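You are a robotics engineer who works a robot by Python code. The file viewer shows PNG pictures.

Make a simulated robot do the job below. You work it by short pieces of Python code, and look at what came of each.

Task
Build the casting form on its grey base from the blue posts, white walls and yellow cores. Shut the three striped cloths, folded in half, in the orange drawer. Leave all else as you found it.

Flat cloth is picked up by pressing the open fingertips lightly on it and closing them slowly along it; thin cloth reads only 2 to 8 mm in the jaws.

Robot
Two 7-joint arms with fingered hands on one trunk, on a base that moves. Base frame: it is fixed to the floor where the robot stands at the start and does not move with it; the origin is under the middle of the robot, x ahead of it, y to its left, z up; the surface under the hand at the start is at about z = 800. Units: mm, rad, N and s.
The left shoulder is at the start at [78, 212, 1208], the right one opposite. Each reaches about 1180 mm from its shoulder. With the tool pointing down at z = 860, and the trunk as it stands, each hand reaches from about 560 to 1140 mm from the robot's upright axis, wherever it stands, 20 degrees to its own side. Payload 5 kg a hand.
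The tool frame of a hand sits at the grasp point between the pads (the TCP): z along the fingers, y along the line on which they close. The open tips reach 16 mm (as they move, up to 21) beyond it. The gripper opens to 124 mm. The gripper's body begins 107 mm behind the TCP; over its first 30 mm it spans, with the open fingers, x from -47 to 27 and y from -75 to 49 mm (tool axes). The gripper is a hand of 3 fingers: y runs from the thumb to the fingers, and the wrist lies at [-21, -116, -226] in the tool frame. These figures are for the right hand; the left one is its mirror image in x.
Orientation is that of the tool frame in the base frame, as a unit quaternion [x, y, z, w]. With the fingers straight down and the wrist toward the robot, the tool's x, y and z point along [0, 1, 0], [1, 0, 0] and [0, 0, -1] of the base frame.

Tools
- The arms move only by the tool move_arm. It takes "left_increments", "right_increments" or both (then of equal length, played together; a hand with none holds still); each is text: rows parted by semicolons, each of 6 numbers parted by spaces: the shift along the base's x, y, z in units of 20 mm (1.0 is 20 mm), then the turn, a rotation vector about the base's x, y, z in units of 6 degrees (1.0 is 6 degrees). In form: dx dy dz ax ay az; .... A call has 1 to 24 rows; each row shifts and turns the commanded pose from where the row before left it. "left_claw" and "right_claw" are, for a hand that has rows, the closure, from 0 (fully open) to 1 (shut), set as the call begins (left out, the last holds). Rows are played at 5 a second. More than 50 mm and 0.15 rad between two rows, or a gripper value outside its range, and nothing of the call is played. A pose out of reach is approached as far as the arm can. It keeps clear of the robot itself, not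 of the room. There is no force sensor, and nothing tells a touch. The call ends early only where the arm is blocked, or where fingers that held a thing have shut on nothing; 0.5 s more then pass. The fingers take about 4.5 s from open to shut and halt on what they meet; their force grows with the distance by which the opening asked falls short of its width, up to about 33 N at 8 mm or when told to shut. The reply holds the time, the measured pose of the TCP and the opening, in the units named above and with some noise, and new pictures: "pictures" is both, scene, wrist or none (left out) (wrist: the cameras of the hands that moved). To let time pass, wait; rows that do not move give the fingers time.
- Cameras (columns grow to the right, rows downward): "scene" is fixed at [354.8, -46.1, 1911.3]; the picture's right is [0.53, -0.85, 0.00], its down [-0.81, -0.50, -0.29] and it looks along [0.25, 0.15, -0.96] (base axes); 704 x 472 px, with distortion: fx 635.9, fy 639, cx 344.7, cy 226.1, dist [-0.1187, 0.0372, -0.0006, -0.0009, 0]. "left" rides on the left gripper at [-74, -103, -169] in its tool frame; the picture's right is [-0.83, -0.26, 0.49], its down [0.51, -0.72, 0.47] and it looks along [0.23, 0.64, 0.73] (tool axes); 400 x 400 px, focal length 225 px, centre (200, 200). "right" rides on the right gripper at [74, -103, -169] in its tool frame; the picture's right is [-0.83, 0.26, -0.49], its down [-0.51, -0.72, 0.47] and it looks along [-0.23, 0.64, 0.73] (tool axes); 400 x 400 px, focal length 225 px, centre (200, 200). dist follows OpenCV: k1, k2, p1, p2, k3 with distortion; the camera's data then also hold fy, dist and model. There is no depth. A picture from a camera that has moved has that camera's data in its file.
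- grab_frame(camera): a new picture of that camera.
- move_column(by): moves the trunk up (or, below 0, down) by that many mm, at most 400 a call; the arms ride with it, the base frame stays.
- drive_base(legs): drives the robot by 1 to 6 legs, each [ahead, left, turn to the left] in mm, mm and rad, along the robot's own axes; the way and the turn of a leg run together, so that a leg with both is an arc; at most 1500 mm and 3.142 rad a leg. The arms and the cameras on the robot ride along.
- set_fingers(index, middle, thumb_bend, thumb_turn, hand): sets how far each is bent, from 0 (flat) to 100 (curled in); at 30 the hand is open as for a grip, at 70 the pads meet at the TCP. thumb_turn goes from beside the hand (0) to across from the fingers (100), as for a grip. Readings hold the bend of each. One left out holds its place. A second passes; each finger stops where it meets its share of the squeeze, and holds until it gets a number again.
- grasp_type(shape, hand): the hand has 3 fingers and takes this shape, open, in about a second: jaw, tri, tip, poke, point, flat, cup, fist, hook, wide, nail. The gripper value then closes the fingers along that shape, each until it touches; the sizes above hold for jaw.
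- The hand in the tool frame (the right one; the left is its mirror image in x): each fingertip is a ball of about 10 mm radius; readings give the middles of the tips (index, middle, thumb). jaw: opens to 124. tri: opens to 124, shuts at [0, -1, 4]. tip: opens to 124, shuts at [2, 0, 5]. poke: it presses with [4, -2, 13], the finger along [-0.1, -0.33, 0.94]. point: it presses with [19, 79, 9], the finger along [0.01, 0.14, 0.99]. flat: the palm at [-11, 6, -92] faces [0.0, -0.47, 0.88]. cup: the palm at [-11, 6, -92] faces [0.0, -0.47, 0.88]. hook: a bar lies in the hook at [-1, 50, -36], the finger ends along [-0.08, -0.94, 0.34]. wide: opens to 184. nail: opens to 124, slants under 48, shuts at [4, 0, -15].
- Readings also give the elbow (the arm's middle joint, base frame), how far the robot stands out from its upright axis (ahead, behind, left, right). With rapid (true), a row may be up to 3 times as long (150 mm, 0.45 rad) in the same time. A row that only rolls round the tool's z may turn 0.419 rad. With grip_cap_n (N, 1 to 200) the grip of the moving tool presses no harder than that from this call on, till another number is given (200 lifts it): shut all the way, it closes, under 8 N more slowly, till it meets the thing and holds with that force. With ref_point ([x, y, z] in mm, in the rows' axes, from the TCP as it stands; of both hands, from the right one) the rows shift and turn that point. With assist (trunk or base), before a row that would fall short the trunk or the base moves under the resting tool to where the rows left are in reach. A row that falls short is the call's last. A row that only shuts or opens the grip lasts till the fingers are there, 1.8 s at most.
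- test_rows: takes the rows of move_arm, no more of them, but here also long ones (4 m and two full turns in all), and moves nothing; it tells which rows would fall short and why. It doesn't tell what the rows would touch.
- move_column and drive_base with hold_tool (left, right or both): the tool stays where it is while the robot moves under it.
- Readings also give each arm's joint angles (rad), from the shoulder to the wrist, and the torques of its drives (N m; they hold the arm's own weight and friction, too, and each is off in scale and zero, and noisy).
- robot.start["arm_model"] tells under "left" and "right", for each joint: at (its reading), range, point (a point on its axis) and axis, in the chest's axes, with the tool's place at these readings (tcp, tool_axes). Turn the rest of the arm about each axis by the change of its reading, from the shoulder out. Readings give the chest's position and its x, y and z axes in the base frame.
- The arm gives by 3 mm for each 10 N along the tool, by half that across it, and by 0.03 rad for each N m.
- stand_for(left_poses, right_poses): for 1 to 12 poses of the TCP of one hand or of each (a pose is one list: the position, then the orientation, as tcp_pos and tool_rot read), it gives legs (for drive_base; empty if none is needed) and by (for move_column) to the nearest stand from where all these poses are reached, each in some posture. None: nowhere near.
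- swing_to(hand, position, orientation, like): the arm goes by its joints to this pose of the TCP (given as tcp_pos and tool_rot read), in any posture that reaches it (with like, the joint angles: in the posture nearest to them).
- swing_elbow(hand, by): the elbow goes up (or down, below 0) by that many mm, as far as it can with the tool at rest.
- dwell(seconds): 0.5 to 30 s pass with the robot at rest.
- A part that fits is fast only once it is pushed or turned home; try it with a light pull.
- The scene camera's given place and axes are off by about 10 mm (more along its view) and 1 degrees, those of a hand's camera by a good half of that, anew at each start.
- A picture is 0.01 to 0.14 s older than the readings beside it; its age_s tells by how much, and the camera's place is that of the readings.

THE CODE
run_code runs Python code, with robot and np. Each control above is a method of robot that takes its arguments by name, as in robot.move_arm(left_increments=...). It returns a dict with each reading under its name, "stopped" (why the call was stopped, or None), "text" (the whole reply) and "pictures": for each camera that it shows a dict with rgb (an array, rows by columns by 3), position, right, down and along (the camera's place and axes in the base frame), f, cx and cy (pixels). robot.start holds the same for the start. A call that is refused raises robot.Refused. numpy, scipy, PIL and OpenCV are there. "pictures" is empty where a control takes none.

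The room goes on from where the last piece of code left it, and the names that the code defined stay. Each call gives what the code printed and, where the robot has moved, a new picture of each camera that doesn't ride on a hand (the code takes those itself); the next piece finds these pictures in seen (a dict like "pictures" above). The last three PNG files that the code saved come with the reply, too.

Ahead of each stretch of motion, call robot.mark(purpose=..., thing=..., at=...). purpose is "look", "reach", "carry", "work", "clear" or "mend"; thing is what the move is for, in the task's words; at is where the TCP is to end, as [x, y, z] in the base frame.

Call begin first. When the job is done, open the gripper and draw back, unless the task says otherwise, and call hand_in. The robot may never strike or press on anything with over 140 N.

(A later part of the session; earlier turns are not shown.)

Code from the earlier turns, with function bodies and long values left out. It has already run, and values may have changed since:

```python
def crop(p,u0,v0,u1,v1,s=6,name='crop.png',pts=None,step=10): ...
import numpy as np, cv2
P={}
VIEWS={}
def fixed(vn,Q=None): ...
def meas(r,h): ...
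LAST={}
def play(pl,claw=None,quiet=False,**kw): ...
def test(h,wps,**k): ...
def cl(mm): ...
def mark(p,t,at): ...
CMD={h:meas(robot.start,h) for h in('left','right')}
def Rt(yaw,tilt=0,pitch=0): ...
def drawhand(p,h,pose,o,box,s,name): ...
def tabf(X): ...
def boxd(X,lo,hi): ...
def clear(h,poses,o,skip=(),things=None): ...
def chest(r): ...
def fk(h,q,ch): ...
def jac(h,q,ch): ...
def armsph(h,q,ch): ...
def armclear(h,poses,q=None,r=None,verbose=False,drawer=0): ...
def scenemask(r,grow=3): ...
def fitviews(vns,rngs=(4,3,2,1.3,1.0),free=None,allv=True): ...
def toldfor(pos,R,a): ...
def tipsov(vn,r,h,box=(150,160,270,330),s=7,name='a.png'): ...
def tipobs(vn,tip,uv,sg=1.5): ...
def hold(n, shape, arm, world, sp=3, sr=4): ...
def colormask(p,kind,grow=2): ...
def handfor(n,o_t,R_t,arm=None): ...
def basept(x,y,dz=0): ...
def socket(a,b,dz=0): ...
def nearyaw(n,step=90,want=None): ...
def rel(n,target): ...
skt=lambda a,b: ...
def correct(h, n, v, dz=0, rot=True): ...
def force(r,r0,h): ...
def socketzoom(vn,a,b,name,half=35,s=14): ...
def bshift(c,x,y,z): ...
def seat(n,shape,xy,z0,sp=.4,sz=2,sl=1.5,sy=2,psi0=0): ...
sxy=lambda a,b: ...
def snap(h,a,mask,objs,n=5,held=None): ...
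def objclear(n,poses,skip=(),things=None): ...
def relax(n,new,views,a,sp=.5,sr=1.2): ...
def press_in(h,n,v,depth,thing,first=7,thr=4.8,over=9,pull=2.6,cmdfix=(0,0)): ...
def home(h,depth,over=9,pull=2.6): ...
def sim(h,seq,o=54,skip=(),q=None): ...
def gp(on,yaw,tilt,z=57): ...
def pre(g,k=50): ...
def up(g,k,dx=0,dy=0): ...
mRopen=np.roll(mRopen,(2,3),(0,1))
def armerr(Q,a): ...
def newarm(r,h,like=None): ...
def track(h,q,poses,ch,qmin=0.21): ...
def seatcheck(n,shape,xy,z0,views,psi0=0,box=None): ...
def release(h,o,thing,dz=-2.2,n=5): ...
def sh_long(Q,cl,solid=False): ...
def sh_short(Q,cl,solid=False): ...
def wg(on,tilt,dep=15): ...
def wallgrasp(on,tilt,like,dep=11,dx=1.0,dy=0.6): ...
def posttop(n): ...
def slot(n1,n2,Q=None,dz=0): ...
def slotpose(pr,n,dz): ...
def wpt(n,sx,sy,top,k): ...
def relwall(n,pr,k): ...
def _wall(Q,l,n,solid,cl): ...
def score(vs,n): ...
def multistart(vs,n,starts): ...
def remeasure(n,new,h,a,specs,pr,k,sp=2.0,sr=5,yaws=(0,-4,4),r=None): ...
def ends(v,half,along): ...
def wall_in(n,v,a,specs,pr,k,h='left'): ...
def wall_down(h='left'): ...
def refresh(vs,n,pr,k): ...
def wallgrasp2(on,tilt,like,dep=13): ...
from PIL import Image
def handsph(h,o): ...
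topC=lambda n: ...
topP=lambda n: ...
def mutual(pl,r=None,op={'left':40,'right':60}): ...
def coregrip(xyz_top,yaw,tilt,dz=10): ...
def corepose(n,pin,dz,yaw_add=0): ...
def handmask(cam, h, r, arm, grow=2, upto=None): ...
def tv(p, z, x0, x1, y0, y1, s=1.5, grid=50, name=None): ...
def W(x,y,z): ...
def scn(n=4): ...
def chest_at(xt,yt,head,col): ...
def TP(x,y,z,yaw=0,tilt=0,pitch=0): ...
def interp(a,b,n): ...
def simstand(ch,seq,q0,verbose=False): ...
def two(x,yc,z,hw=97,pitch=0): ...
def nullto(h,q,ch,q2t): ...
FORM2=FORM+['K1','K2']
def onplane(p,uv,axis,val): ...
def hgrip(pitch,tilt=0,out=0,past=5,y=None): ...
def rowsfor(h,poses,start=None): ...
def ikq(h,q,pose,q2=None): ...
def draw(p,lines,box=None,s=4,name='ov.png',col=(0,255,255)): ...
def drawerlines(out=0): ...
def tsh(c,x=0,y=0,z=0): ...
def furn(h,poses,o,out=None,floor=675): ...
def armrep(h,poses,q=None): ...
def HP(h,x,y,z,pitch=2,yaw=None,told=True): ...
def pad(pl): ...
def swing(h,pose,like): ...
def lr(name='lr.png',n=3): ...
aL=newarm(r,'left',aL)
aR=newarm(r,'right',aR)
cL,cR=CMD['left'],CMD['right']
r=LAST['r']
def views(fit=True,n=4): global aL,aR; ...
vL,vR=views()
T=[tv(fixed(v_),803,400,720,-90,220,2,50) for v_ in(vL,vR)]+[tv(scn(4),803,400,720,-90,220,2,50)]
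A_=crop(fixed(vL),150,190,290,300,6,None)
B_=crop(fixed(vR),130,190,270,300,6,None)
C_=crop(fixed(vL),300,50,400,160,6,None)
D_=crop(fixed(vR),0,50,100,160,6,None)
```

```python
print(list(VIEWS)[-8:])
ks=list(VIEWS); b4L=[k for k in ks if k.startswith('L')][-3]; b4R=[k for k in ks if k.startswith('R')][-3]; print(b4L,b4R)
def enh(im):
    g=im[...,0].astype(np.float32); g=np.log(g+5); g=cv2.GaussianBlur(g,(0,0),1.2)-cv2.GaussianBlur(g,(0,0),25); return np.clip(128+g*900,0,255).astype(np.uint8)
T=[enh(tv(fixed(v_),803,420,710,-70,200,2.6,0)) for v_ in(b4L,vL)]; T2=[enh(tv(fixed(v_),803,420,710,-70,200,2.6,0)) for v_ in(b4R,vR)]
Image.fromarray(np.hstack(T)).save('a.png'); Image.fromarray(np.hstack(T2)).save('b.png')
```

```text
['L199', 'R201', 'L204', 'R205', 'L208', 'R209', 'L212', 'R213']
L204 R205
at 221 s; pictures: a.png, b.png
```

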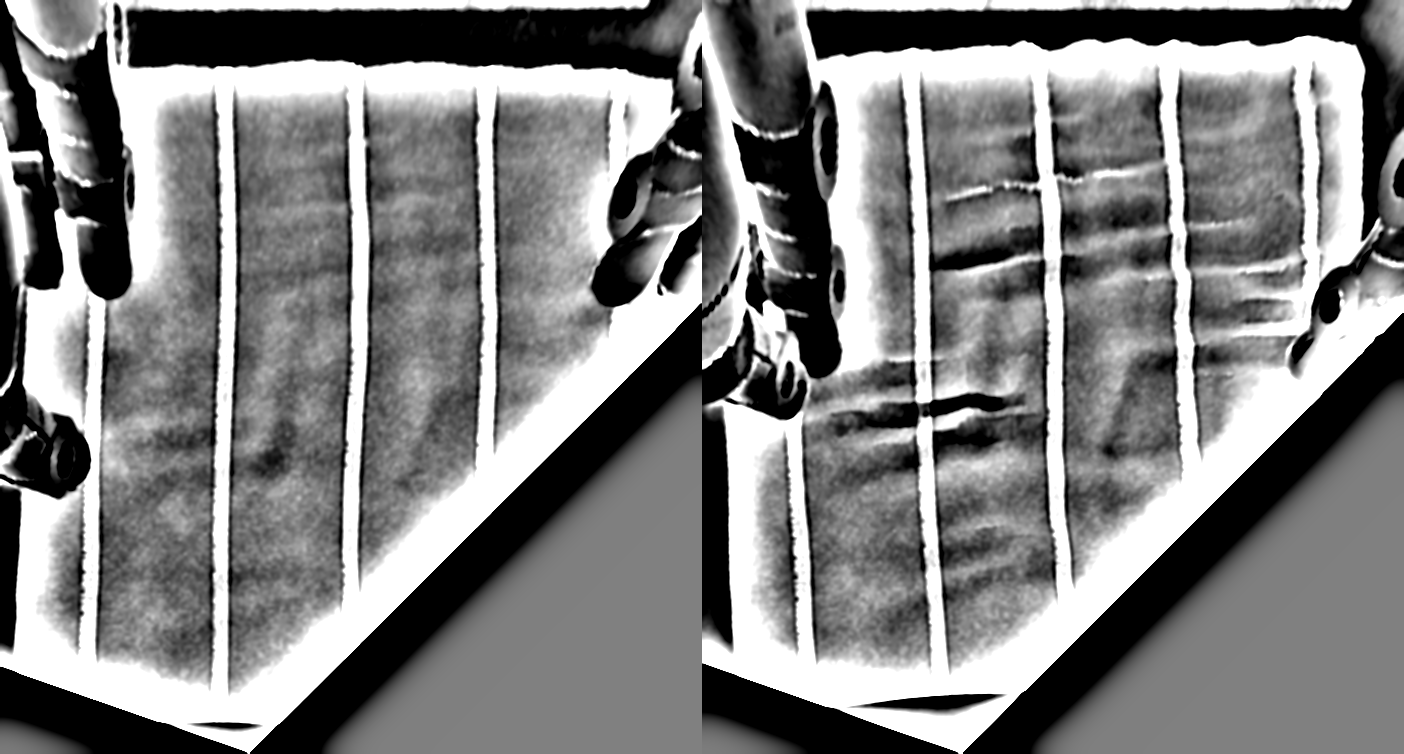

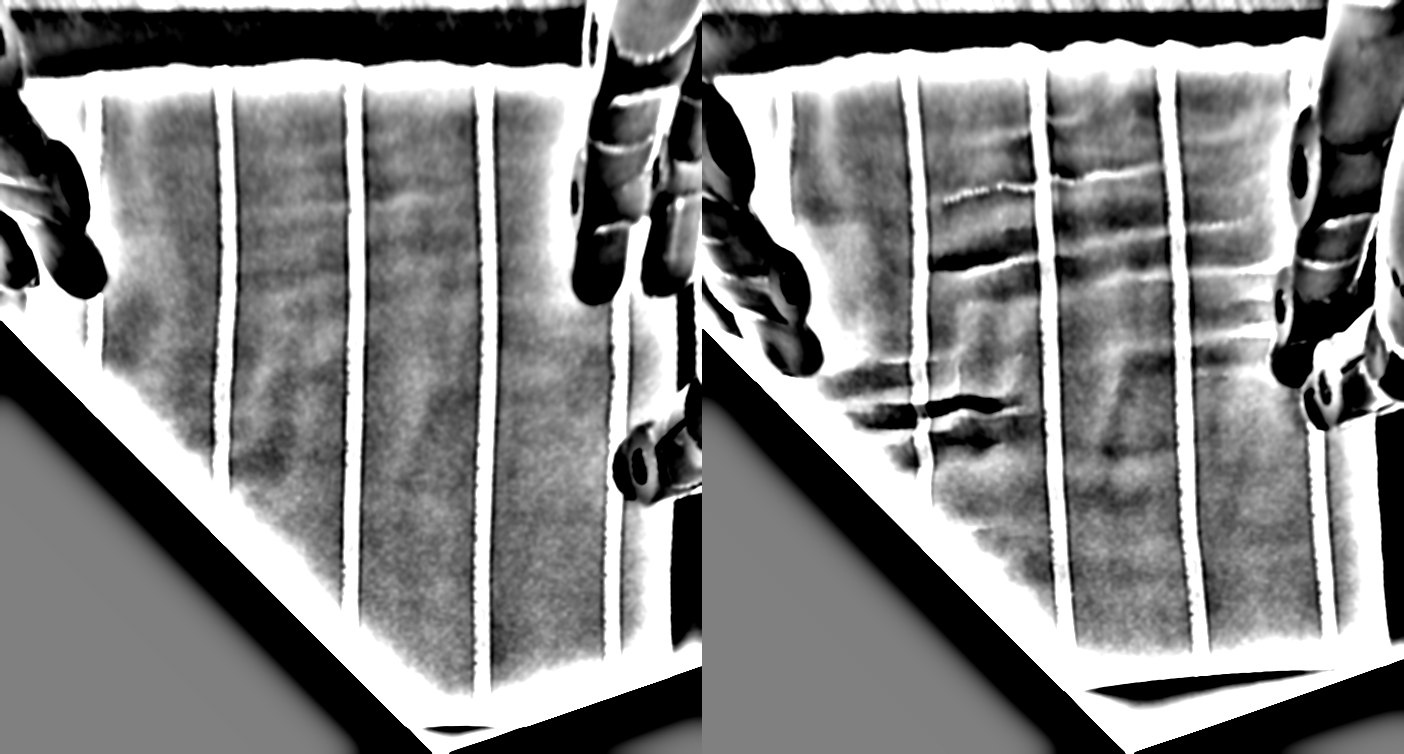

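```python
print(armerr(P,aL)[0],armerr(P,aR)[0])
gL=HP('left',560,160,822,1.5); gR=HP('right',577,-28,822,1.5)
mark('mend','red striped cloth',gR[0])
pl={'left':interp(CMD['left'],up(gL,3),6)+[up(gL,3)]*6,'right':interp(CMD['right'],up(gR,3),6)+[up(gR,3)]*6}
r=play(pl,{'left':cl(96),'right':cl(96)},grip_cap_n=14)
r=play({'left':[up(gL,2),up(gL,1),gL],'right':[up(gR,2),up(gR,1),gR]})
print(r['left_bend'],r['right_bend'])
lr()
```

```text
[ 0.6   4.25 -1.88] [ 0.06 -3.35  1.79]
t=223.4 left pos [551.1 184.1 824.8] err [ 0.38  0.6  -2.08] rot [ 0.24  0.08 -0.17] w 96.4 elbow [105.2, 512.0, 1022.8]
   q [0.983, 0.328, -0.906, 1.408, 0.281, -1.194, 0.803] tq [30.3, 1.23, 16.72, 9.77, -0.86, 0.95, 0.44] tips [[-9.4, 57.8, 4.9], [14.7, 56.9, 5.6], [-0.6, -58.7, 4.7]]
t=223.4 right pos [577.2   4.3 822.9] err [-0.41  0.13 -0.31] rot [-0.17 -0.02  0.07] w 93.4 elbow [33.0, -127.2, 973.1]
   q [0.815, 0.216, -0.349, 1.33, 0.312, -1.141, 0.094] tq [38.27, 1.56, 5.86, 19.47, -0.5, 1.94, -0.2] tips [[7.9, 57.7, 4.0], [-15.5, 57.9, 3.9], [-0.7, -58.4, 3.4]]
t=224.3 left pos [551.  184.1 821.6] err [ 0.28  0.6  -2.28] rot [ 0.15  0.01 -0.17] w 96.4 elbow [104.9, 510.7, 1022.0]
   q [0.981, 0.326, -0.906, 1.403, 0.279, -1.189, 0.803] tq [30.02, 0.57, 16.72, 9.77, -0.95, 0.99, 0.45] tips [[-9.4, 57.8, 4.9], [14.7, 56.9, 5.6], [-0.6, -58.7, 4.7]]
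t=224.3 right pos [577.2   4.2 820.2] err [-0.41  0.03 -0.01] rot [-0.18  0.14  0.07] w 93.4 elbow [32.0, -127.0, 972.1]
   q [0.813, 0.216, -0.351, 1.326, 0.312, -1.136, 0.093] tq [37.37, 1.18, 6.71, 19.96, -0.51, 2.1, -0.22] tips [[7.9, 57.7, 4.0], [-15.5, 57.9, 3.9], [-0.7, -58.4, 3.4]]
[39.0, 39.0, 39.0, 99.0] [39.0, 39.0, 40.0, 99.0]
at 224 s; pictures: scene, lr.png
```

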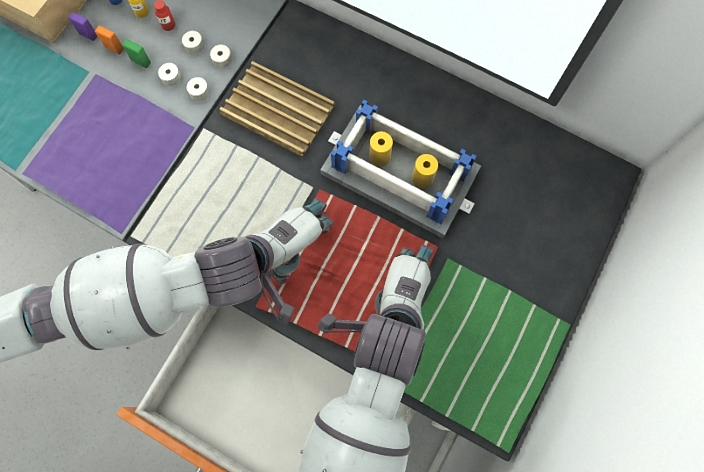

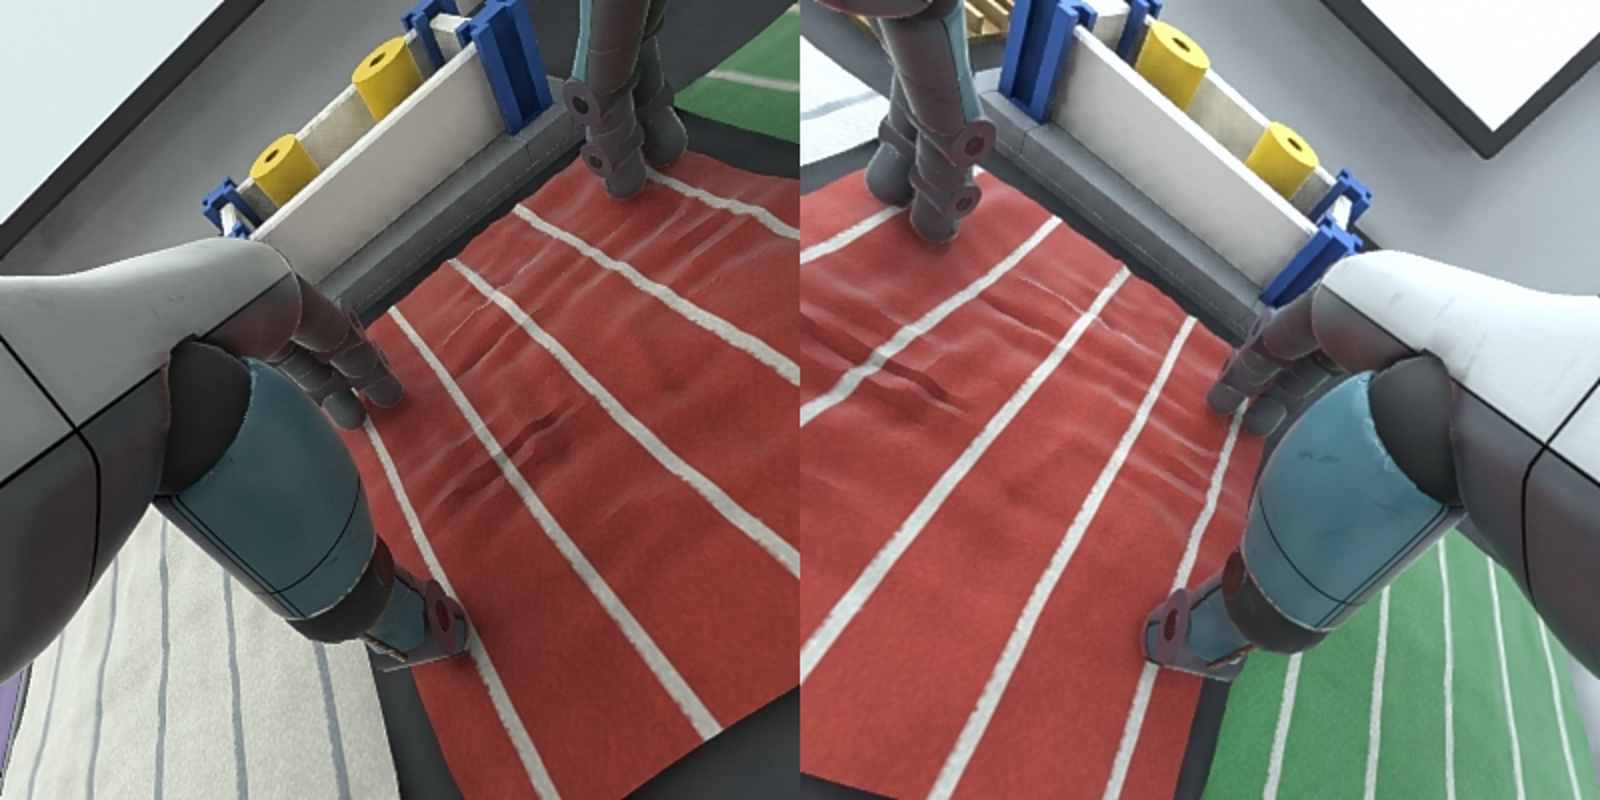

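```python
CMD['left']=up(CMD['left'],-2.3)
gL=HP('left',560,160,822,0.3); gR=HP('right',577,-28,822,0.3)
gL=(np.r_[gL[0][:2],817.0],gL[1]); gR=(np.r_[gR[0][:2],809.8],gR[1])
r0=LAST['r']
r=play({'left':[up(gL,2),gL,gL],'right':[up(gR,5),up(gR,2),gR]}); print(force(r,r0,'left'),force(r,r0,'right'))
v0=views()
r=play({'left':[gL]*2,'right':[gR]*2},{'left':cl(72),'right':cl(72)},grip_cap_n=30); print(force(r,r0,'left'),force(r,r0,'right'))
v1=views()
def tops(vs,name,z=803,box=(400,720,-90,220),s=2,sc=True):
    T=[tv(fixed(v_),z,*box,s,50) for v_ in vs]+([tv(scn(3),z,*box,s,50)] if sc else [])
    Image.fromarray(np.hstack(T)).save(name)
tops(v0,'a.png',sc=False); tops(v1,'b.png')
```

```text
t=225.4 left pos [550.1 184.2 817.1] err [-0.62  0.7   0.1 ] rot [ 0.03 -0.14 -0.17] w 96.4 elbow [105.9, 509.0, 1023.2]
   q [0.983, 0.321, -0.904, 1.386, 0.297, -1.19, 0.792] tq [29.99, 0.8, 16.55, 9.56, -0.83, 1.02, 0.45] tips [[-9.4, 57.8, 4.9], [14.7, 56.9, 5.6], [-0.6, -58.7, 4.7]]
t=225.4 right pos [577.6   4.6 813.1] err [-0.01  0.43  3.3 ] rot [-0.21 -0.41  0.07] w 95.0 elbow [34.9, -125.0, 974.2]
   q [0.819, 0.211, -0.353, 1.302, 0.312, -1.133, 0.087] tq [32.27, 1.59, 5.65, 14.93, -0.45, 0.55, -0.22] tips [[7.8, 58.1, 5.1], [-15.6, 57.2, 4.2], [-0.7, -58.4, 3.4]]
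[ 0.23  0.09 -0.31] [ 2.71 -0.24 -8.64]
time_s: 227.7
left_tcp_pos: [550.6, 183.8, 818.0]
left_tool_rot: [0.728, 0.685, 0.003, 0.003]
left_grip_width: 71.0
left_shape: jaw
left_bend: [47.0, 47.0, 47.0, 100.0]
left_fingertips: [[-8.7, 46.0, 5.1], [14.3, 44.9, 5.6], [0.2, -46.1, 3.6]]
left_joint angles: [0.984, 0.323, -0.904, 1.389, 0.295, -1.192, 0.792]
left_joint torques: [30.38, 1.15, 16.68, 9.47, -0.83, 1.04, 0.42]
left_elbow: [105.9, 509.0, 1023.2]
right_tcp_pos: [578.4, 4.5, 814.6]
right_tool_rot: [0.649, 0.76, 0.005, 0.005]
right_grip_width: 86.8
right_shape: jaw
right_bend: [42.0, 43.0, 40.0, 99.0]
right_fingertips: [[9.4, 53.
t=227.7 left pos [550.6 183.8 818. ] err [-0.12  0.3   1.  ] rot [ 0.03 -0.14 -0.17] w 71.0 elbow [105.9, 509.0, 1023.2]
   q [0.984, 0.323, -0.904, 1.389, 0.295, -1.192, 0.792] tq [30.38, 1.15, 16.68, 9.47, -0.83, 1.04, 0.42] tips [[-8.7, 46.0, 5.1], [14.3, 44.9, 5.6], [0.2, -46.1, 3.6]]
t=227.7 right pos [578.4   4.5 814.6] err [0.79 0.33 4.8 ] rot [-0.05 -0.4   0.16] w 86.8 elbow [35.9, -125.0, 974.1]
   q [0.82, 0.213, -0.353, 1.304, 0.314, -1.136, 0.087] tq [38.02, 1.8, 6.96, 19.17, -0.52, 1.86, -0.3] tips [[9.4, 53.3, 4.1], [-14.8, 51.4, 4.5], [-0.7, -58.4, 3.4]]
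STOPPED stopped in row 2 (right hand): the held thing left the tool; the commanded pose is now the measured one
[ 0.52  0.42 -0.09] [ 1.91 -0.66 -0.88]
at 229 s; pictures: scene, a.png, b.png
```

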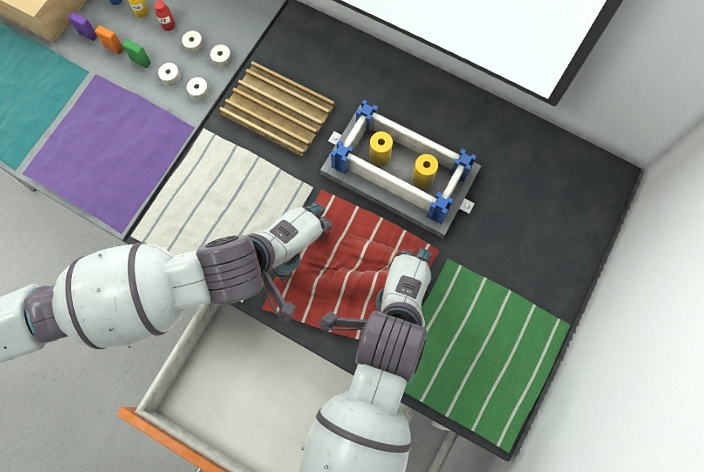

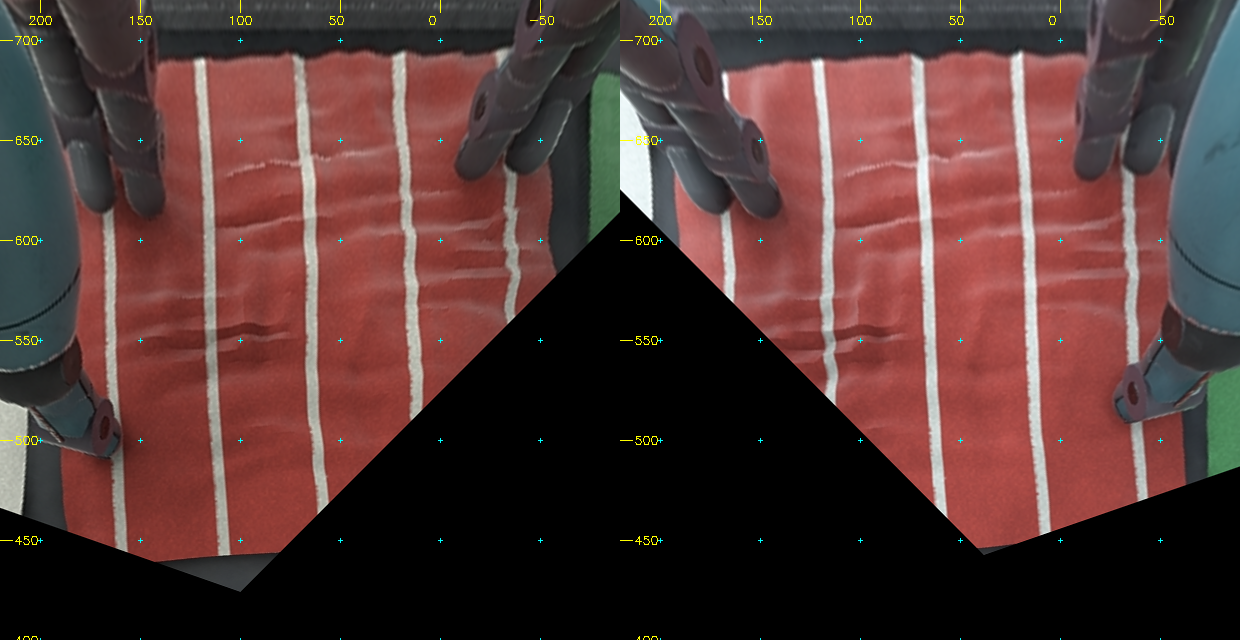

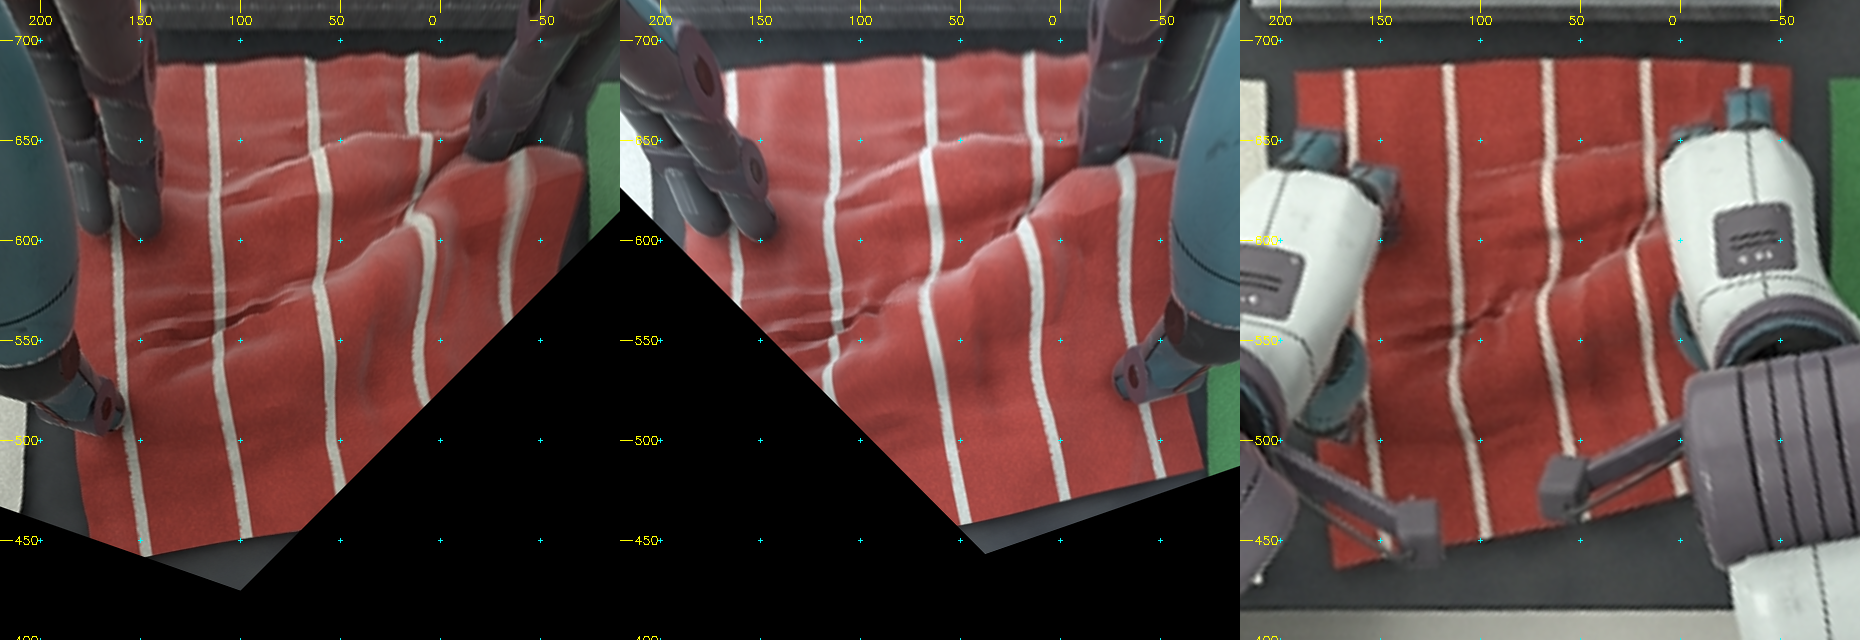

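```python
g_=robot.grab_frame(camera='right'); print(g_.keys()); print(g_['text'][:1500])
lr()
```

```text
dict_keys(['stopped', 'text', 'taken', 'pictures'])
taken
at 229 s; pictures: lr.png
```

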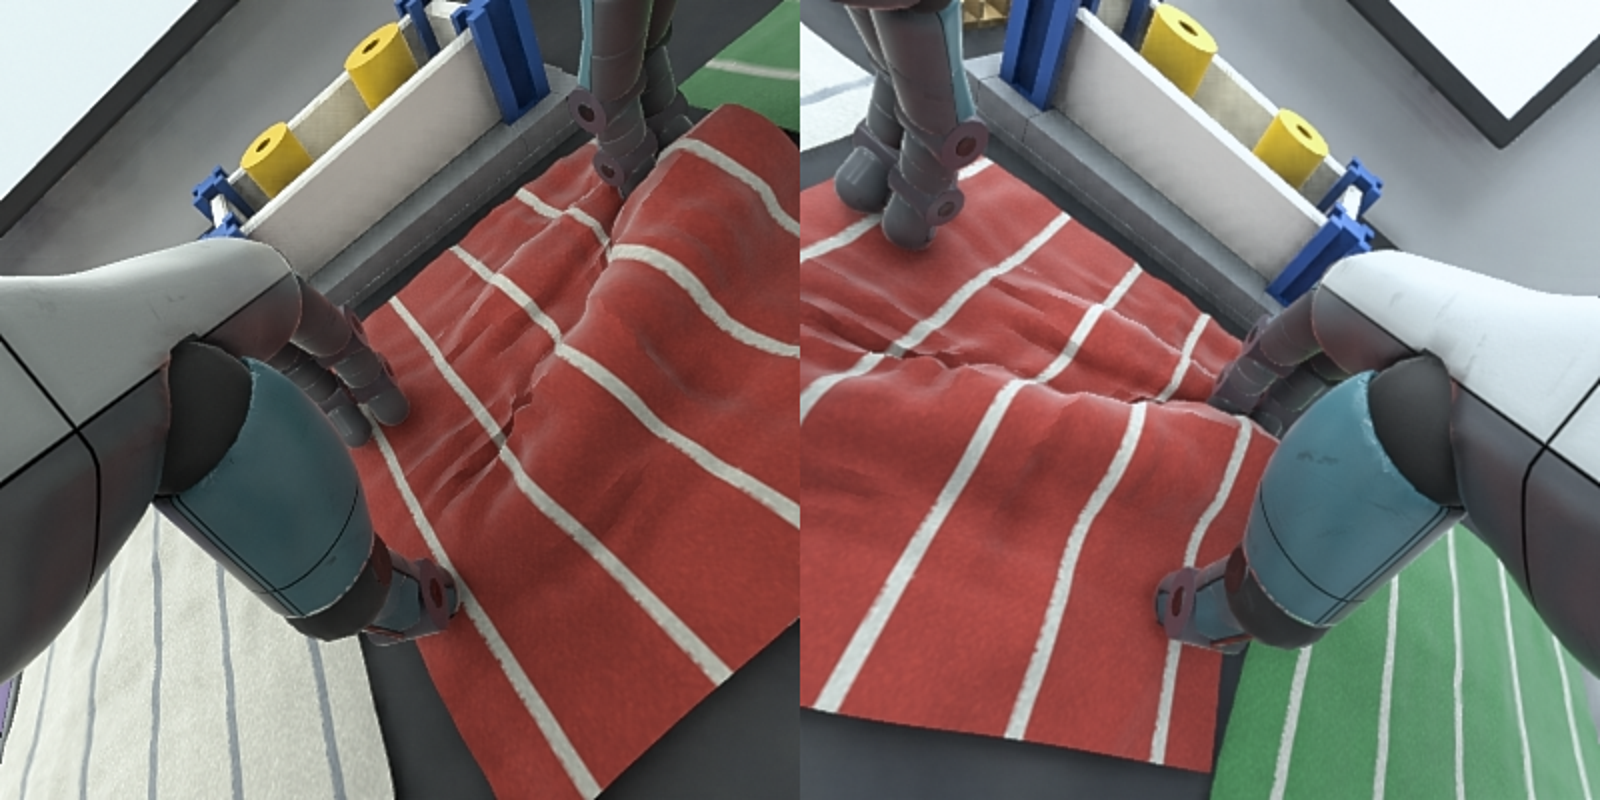

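```python
r=LAST['r']
for h in('left','right'): CMD[h]=meas(r,h)
gL=HP('left',563,158,822,0.8); gL=(np.r_[gL[0][:2],814.0],gL[1])
r0=r
mark('work','red striped cloth',gL[0])
r=play({'left':[up(gL,4),up(gL,1.5),gL]}); print(force(r,r0,'left'),r['right_grip_width'],r['right_fingertips'],r['right_tcp_pos'])
r=play({'left':[gL]*3},{'left':cl(36)},grip_cap_n=30); print(force(r,r0,'left'))
v1=views(); tops(v1,'b.png'); lr()
```

```text
t=229.8 left pos [553.8 181.9 815.9] err [-0.02  0.25  1.9 ] rot [-0.02  0.45 -0.25] w 71.6 elbow [108.1, 505.0, 1024.2]
   q [0.988, 0.312, -0.904, 1.37, 0.297, -1.185, 0.787] tq [27.71, 0.93, 14.34, 7.96, -0.59, 0.59, 0.31] tips [[-8.7, 46.0, 5.1], [15.7, 44.8, 3.8], [-0.9, -46.5, 4.3]]
[ 0.49 -0.99 -4.28] 71.3 [[7.5, 46.0, 5.6], [-14.8, 45.8, 4.8], [0.2, -46.0, 3.3]] [578.0, 4.2, 813.9]
t=231.5 left pos [554.4 182.  814. ] err [0.58 0.35 0.  ] rot [-0.04 -0.2  -0.17] w 18.2 elbow [105.9, 506.1, 1022.2]
   q [0.981, 0.316, -0.904, 1.374, 0.284, -1.173, 0.794] tq [29.78, 1.1, 16.04, 9.71, -0.66, 0.84, 0.42] tips [[-7.1, 10.1, 3.1], [14.7, 15.0, 3.2], [-0.2, -12.8, 1.7]]
[-1.72  0.21  0.28]
at 231 s; pictures: scene, b.png, lr.png
```

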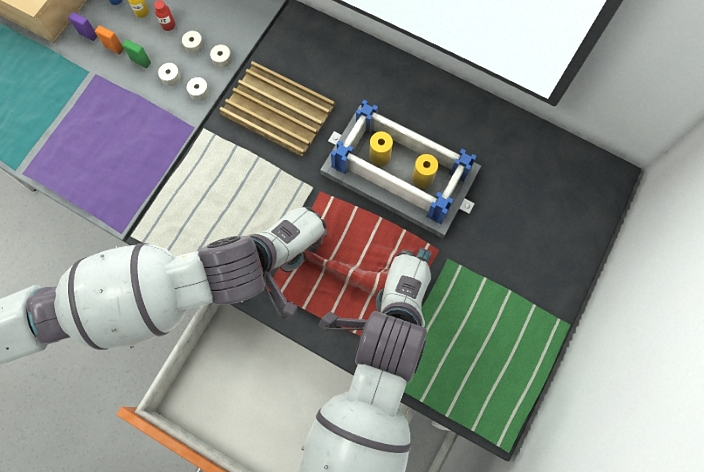

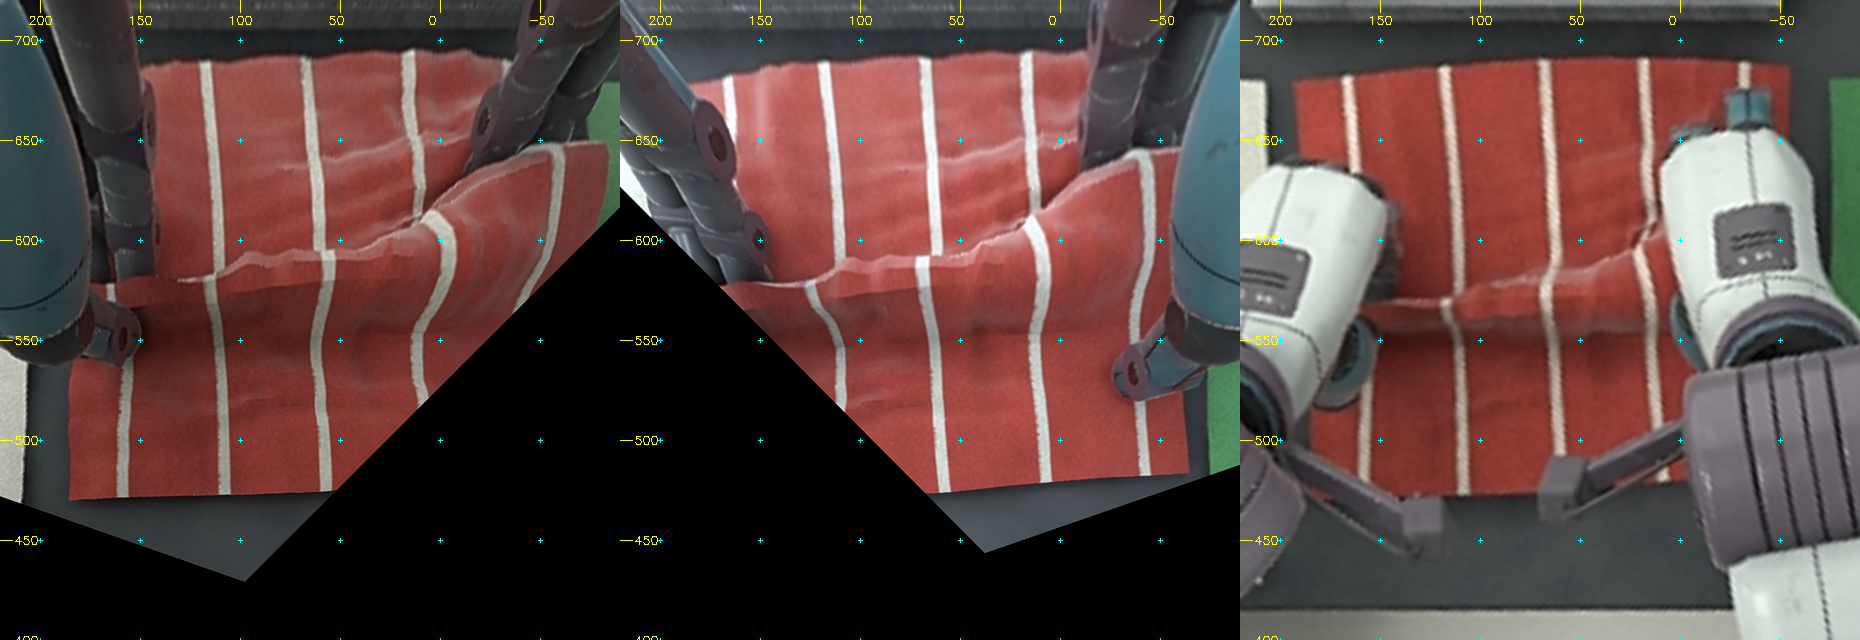

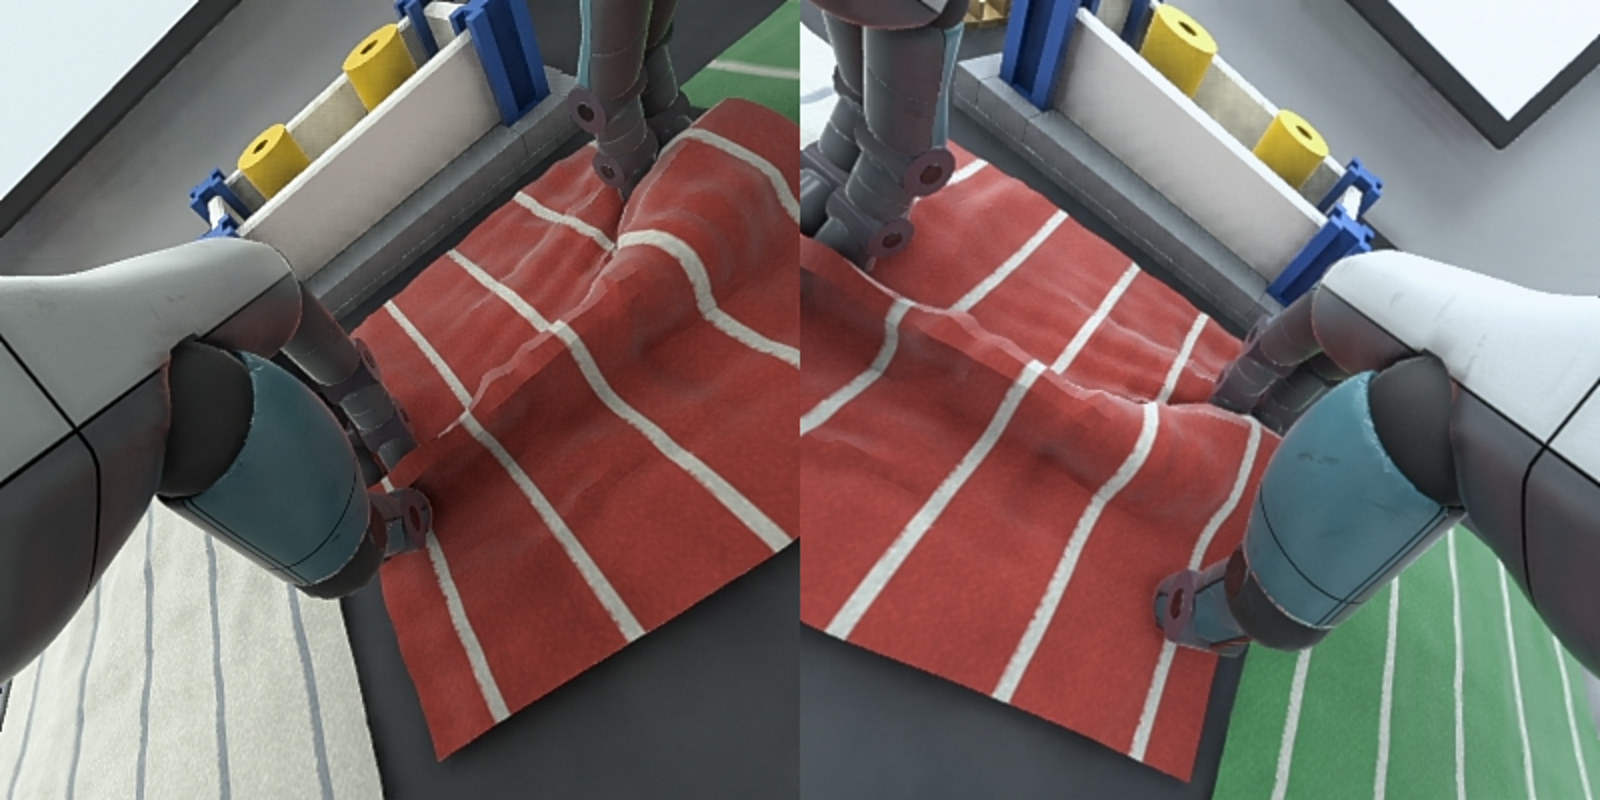

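```python
def setf(h,**k):
    r=robot.set_fingers(hand=h,**k); LAST['r']=r
    print('setf',r['time_s'],r['stopped'],r[h+'_bend'],r[h+'_fingertips'],r[h+'_tcp_pos'],r[h+'_grip_width']); return r
gL=HP('left',563,158,822,-2.0); gL=(np.r_[gL[0][:2],819.5],gL[1])
gR=HP('right',589,-28,822,0.3); gR=(np.r_[gR[0][:2],816.0],gR[1])
mark('mend','red striped cloth',gL[0])
r=play({'left':interp(CMD['left'],gL,2)+[gL],'right':[up(CMD['right'],2)]+interp(up(CMD['right'],2),gR,2)})
r=setf('left',index=50,middle=50); r0=r
lr()
```

```text
t=232.7 left pos [554.2 182.7 819.3] err [ 0.38  1.05 -0.2 ] rot [-0.19  0.17 -0.33] w 34.6 elbow [114.0, 500.7, 1028.0]
   q [1.004, 0.305, -0.895, 1.351, 0.34, -1.215, 0.761] tq [30.79, 0.3, 16.58, 9.95, -0.79, 0.95, 0.48] tips [[-9.2, 28.3, 5.0], [14.3, 28.8, 5.1], [0.1, -28.2, 3.0]]
t=232.7 right pos [590.1   5.  815.4] err [ 0.5   0.23 -0.6 ] rot [-0.13 -0.32  0.07] w 71.3 elbow [46.0, -121.2, 981.1]
   q [0.846, 0.202, -0.354, 1.26, 0.318, -1.124, 0.079] tq [39.21, 1.28, 6.4, 20.71, -0.41, 2.04, -0.15] tips [[7.8, 44.8, 4.1], [-14.8, 45.8, 4.8], [-0.3, -47.5, 2.4]]
setf 233.7 None [50.0, 50.0, 58.0, 100.0] [[-9.2, 40.3, 5.4], [15.4, 40.9, 5.0], [0.0, -29.0, 2.9]] [554.2, 182.5, 819.3] 55.1
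at 234 s; pictures: scene, lr.png
```

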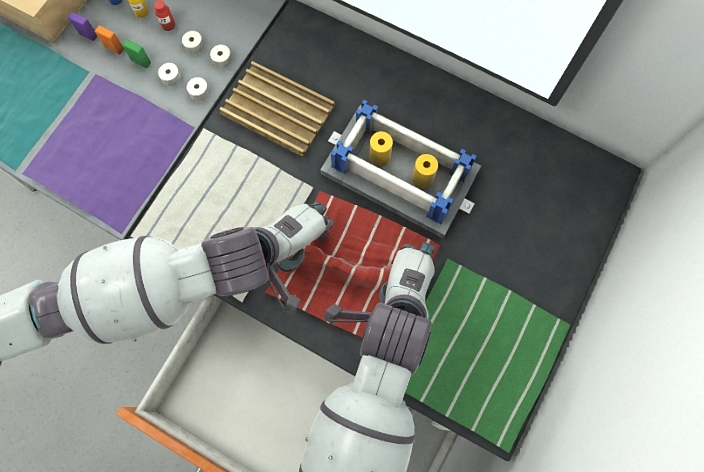

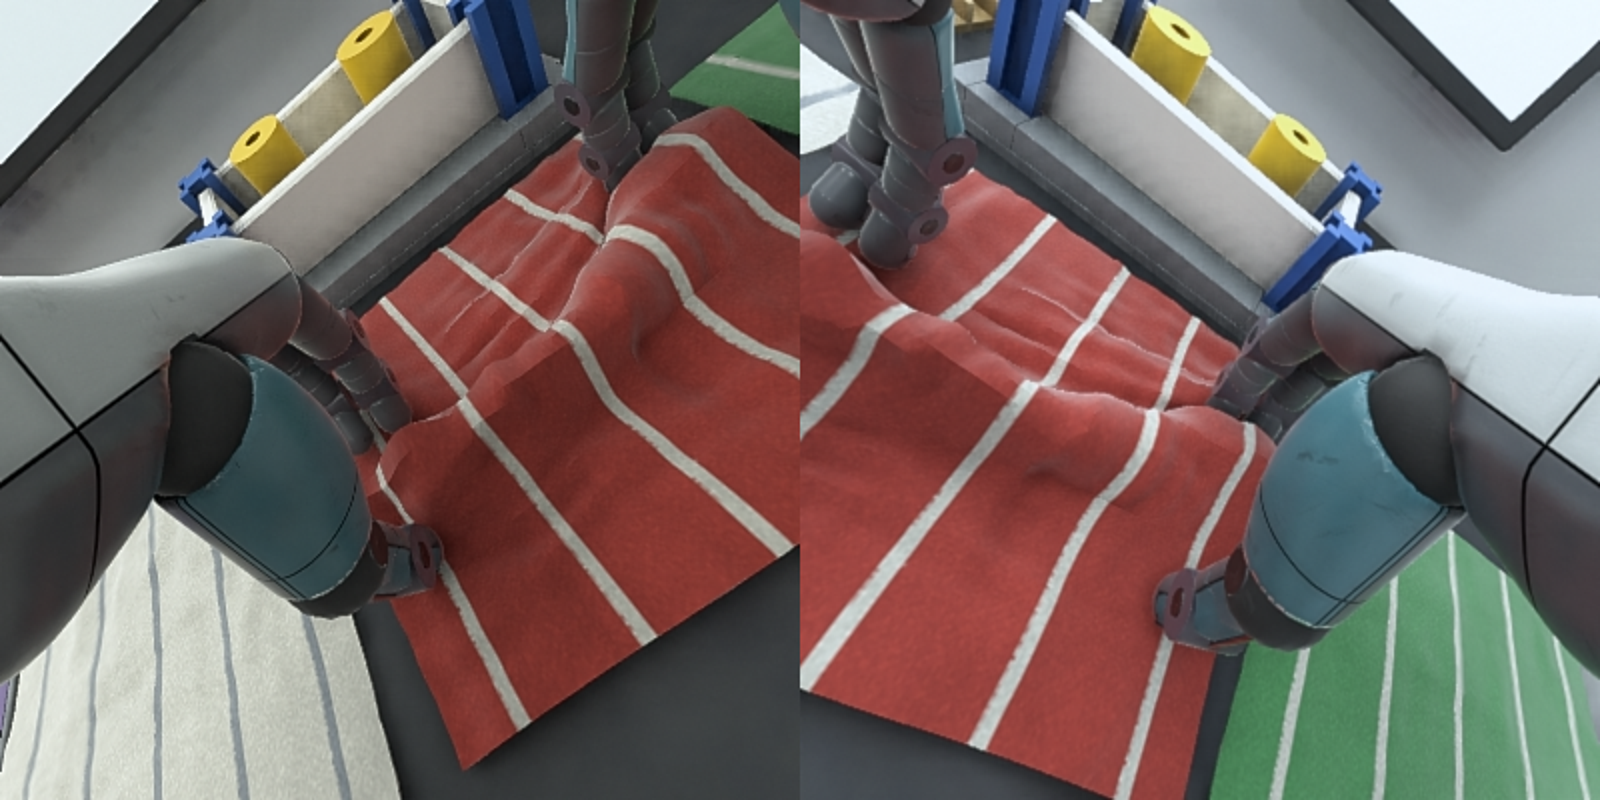

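```python
v1=views(); tops(v1,'a.png')
gL=(np.r_[gL[0][:2],814.5],gL[1]); r0=LAST['r']
r=play({'left':[up(gL,2),gL]}); print(force(r,r0,'left'))
r=setf('left',index=65,middle=65); print(force(r,r0,'left'))
v1=views(); tops(v1,'b.png'); lr()
```

```text
t=234.2 left pos [554.6 182.3 817.3] err [0.78 0.65 2.8 ] rot [-0.2   0.   -0.33] w 54.8 elbow [112.9, 501.0, 1028.1]
   q [1.002, 0.304, -0.895, 1.347, 0.337, -1.208, 0.761] tq [27.75, 0.48, 13.7, 8.16, -0.37, 0.58, 0.46] tips [[-9.2, 40.3, 5.4], [15.4, 40.9, 5.0], [0.0, -29.0, 2.9]]
[-0.48 -0.82 -4.24]
setf 235.5 None [65.0, 62.0, 58.0, 100.0] [[-8.7, 17.3, 4.9], [15.4, 22.3, 5.9], [0.0, -29.0, 2.9]] [555.5, 181.9, 817.1] 31.7
[-4.09 -0.26 -4.97]
at 235 s; pictures: scene, a.png, b.png, lr.png
```

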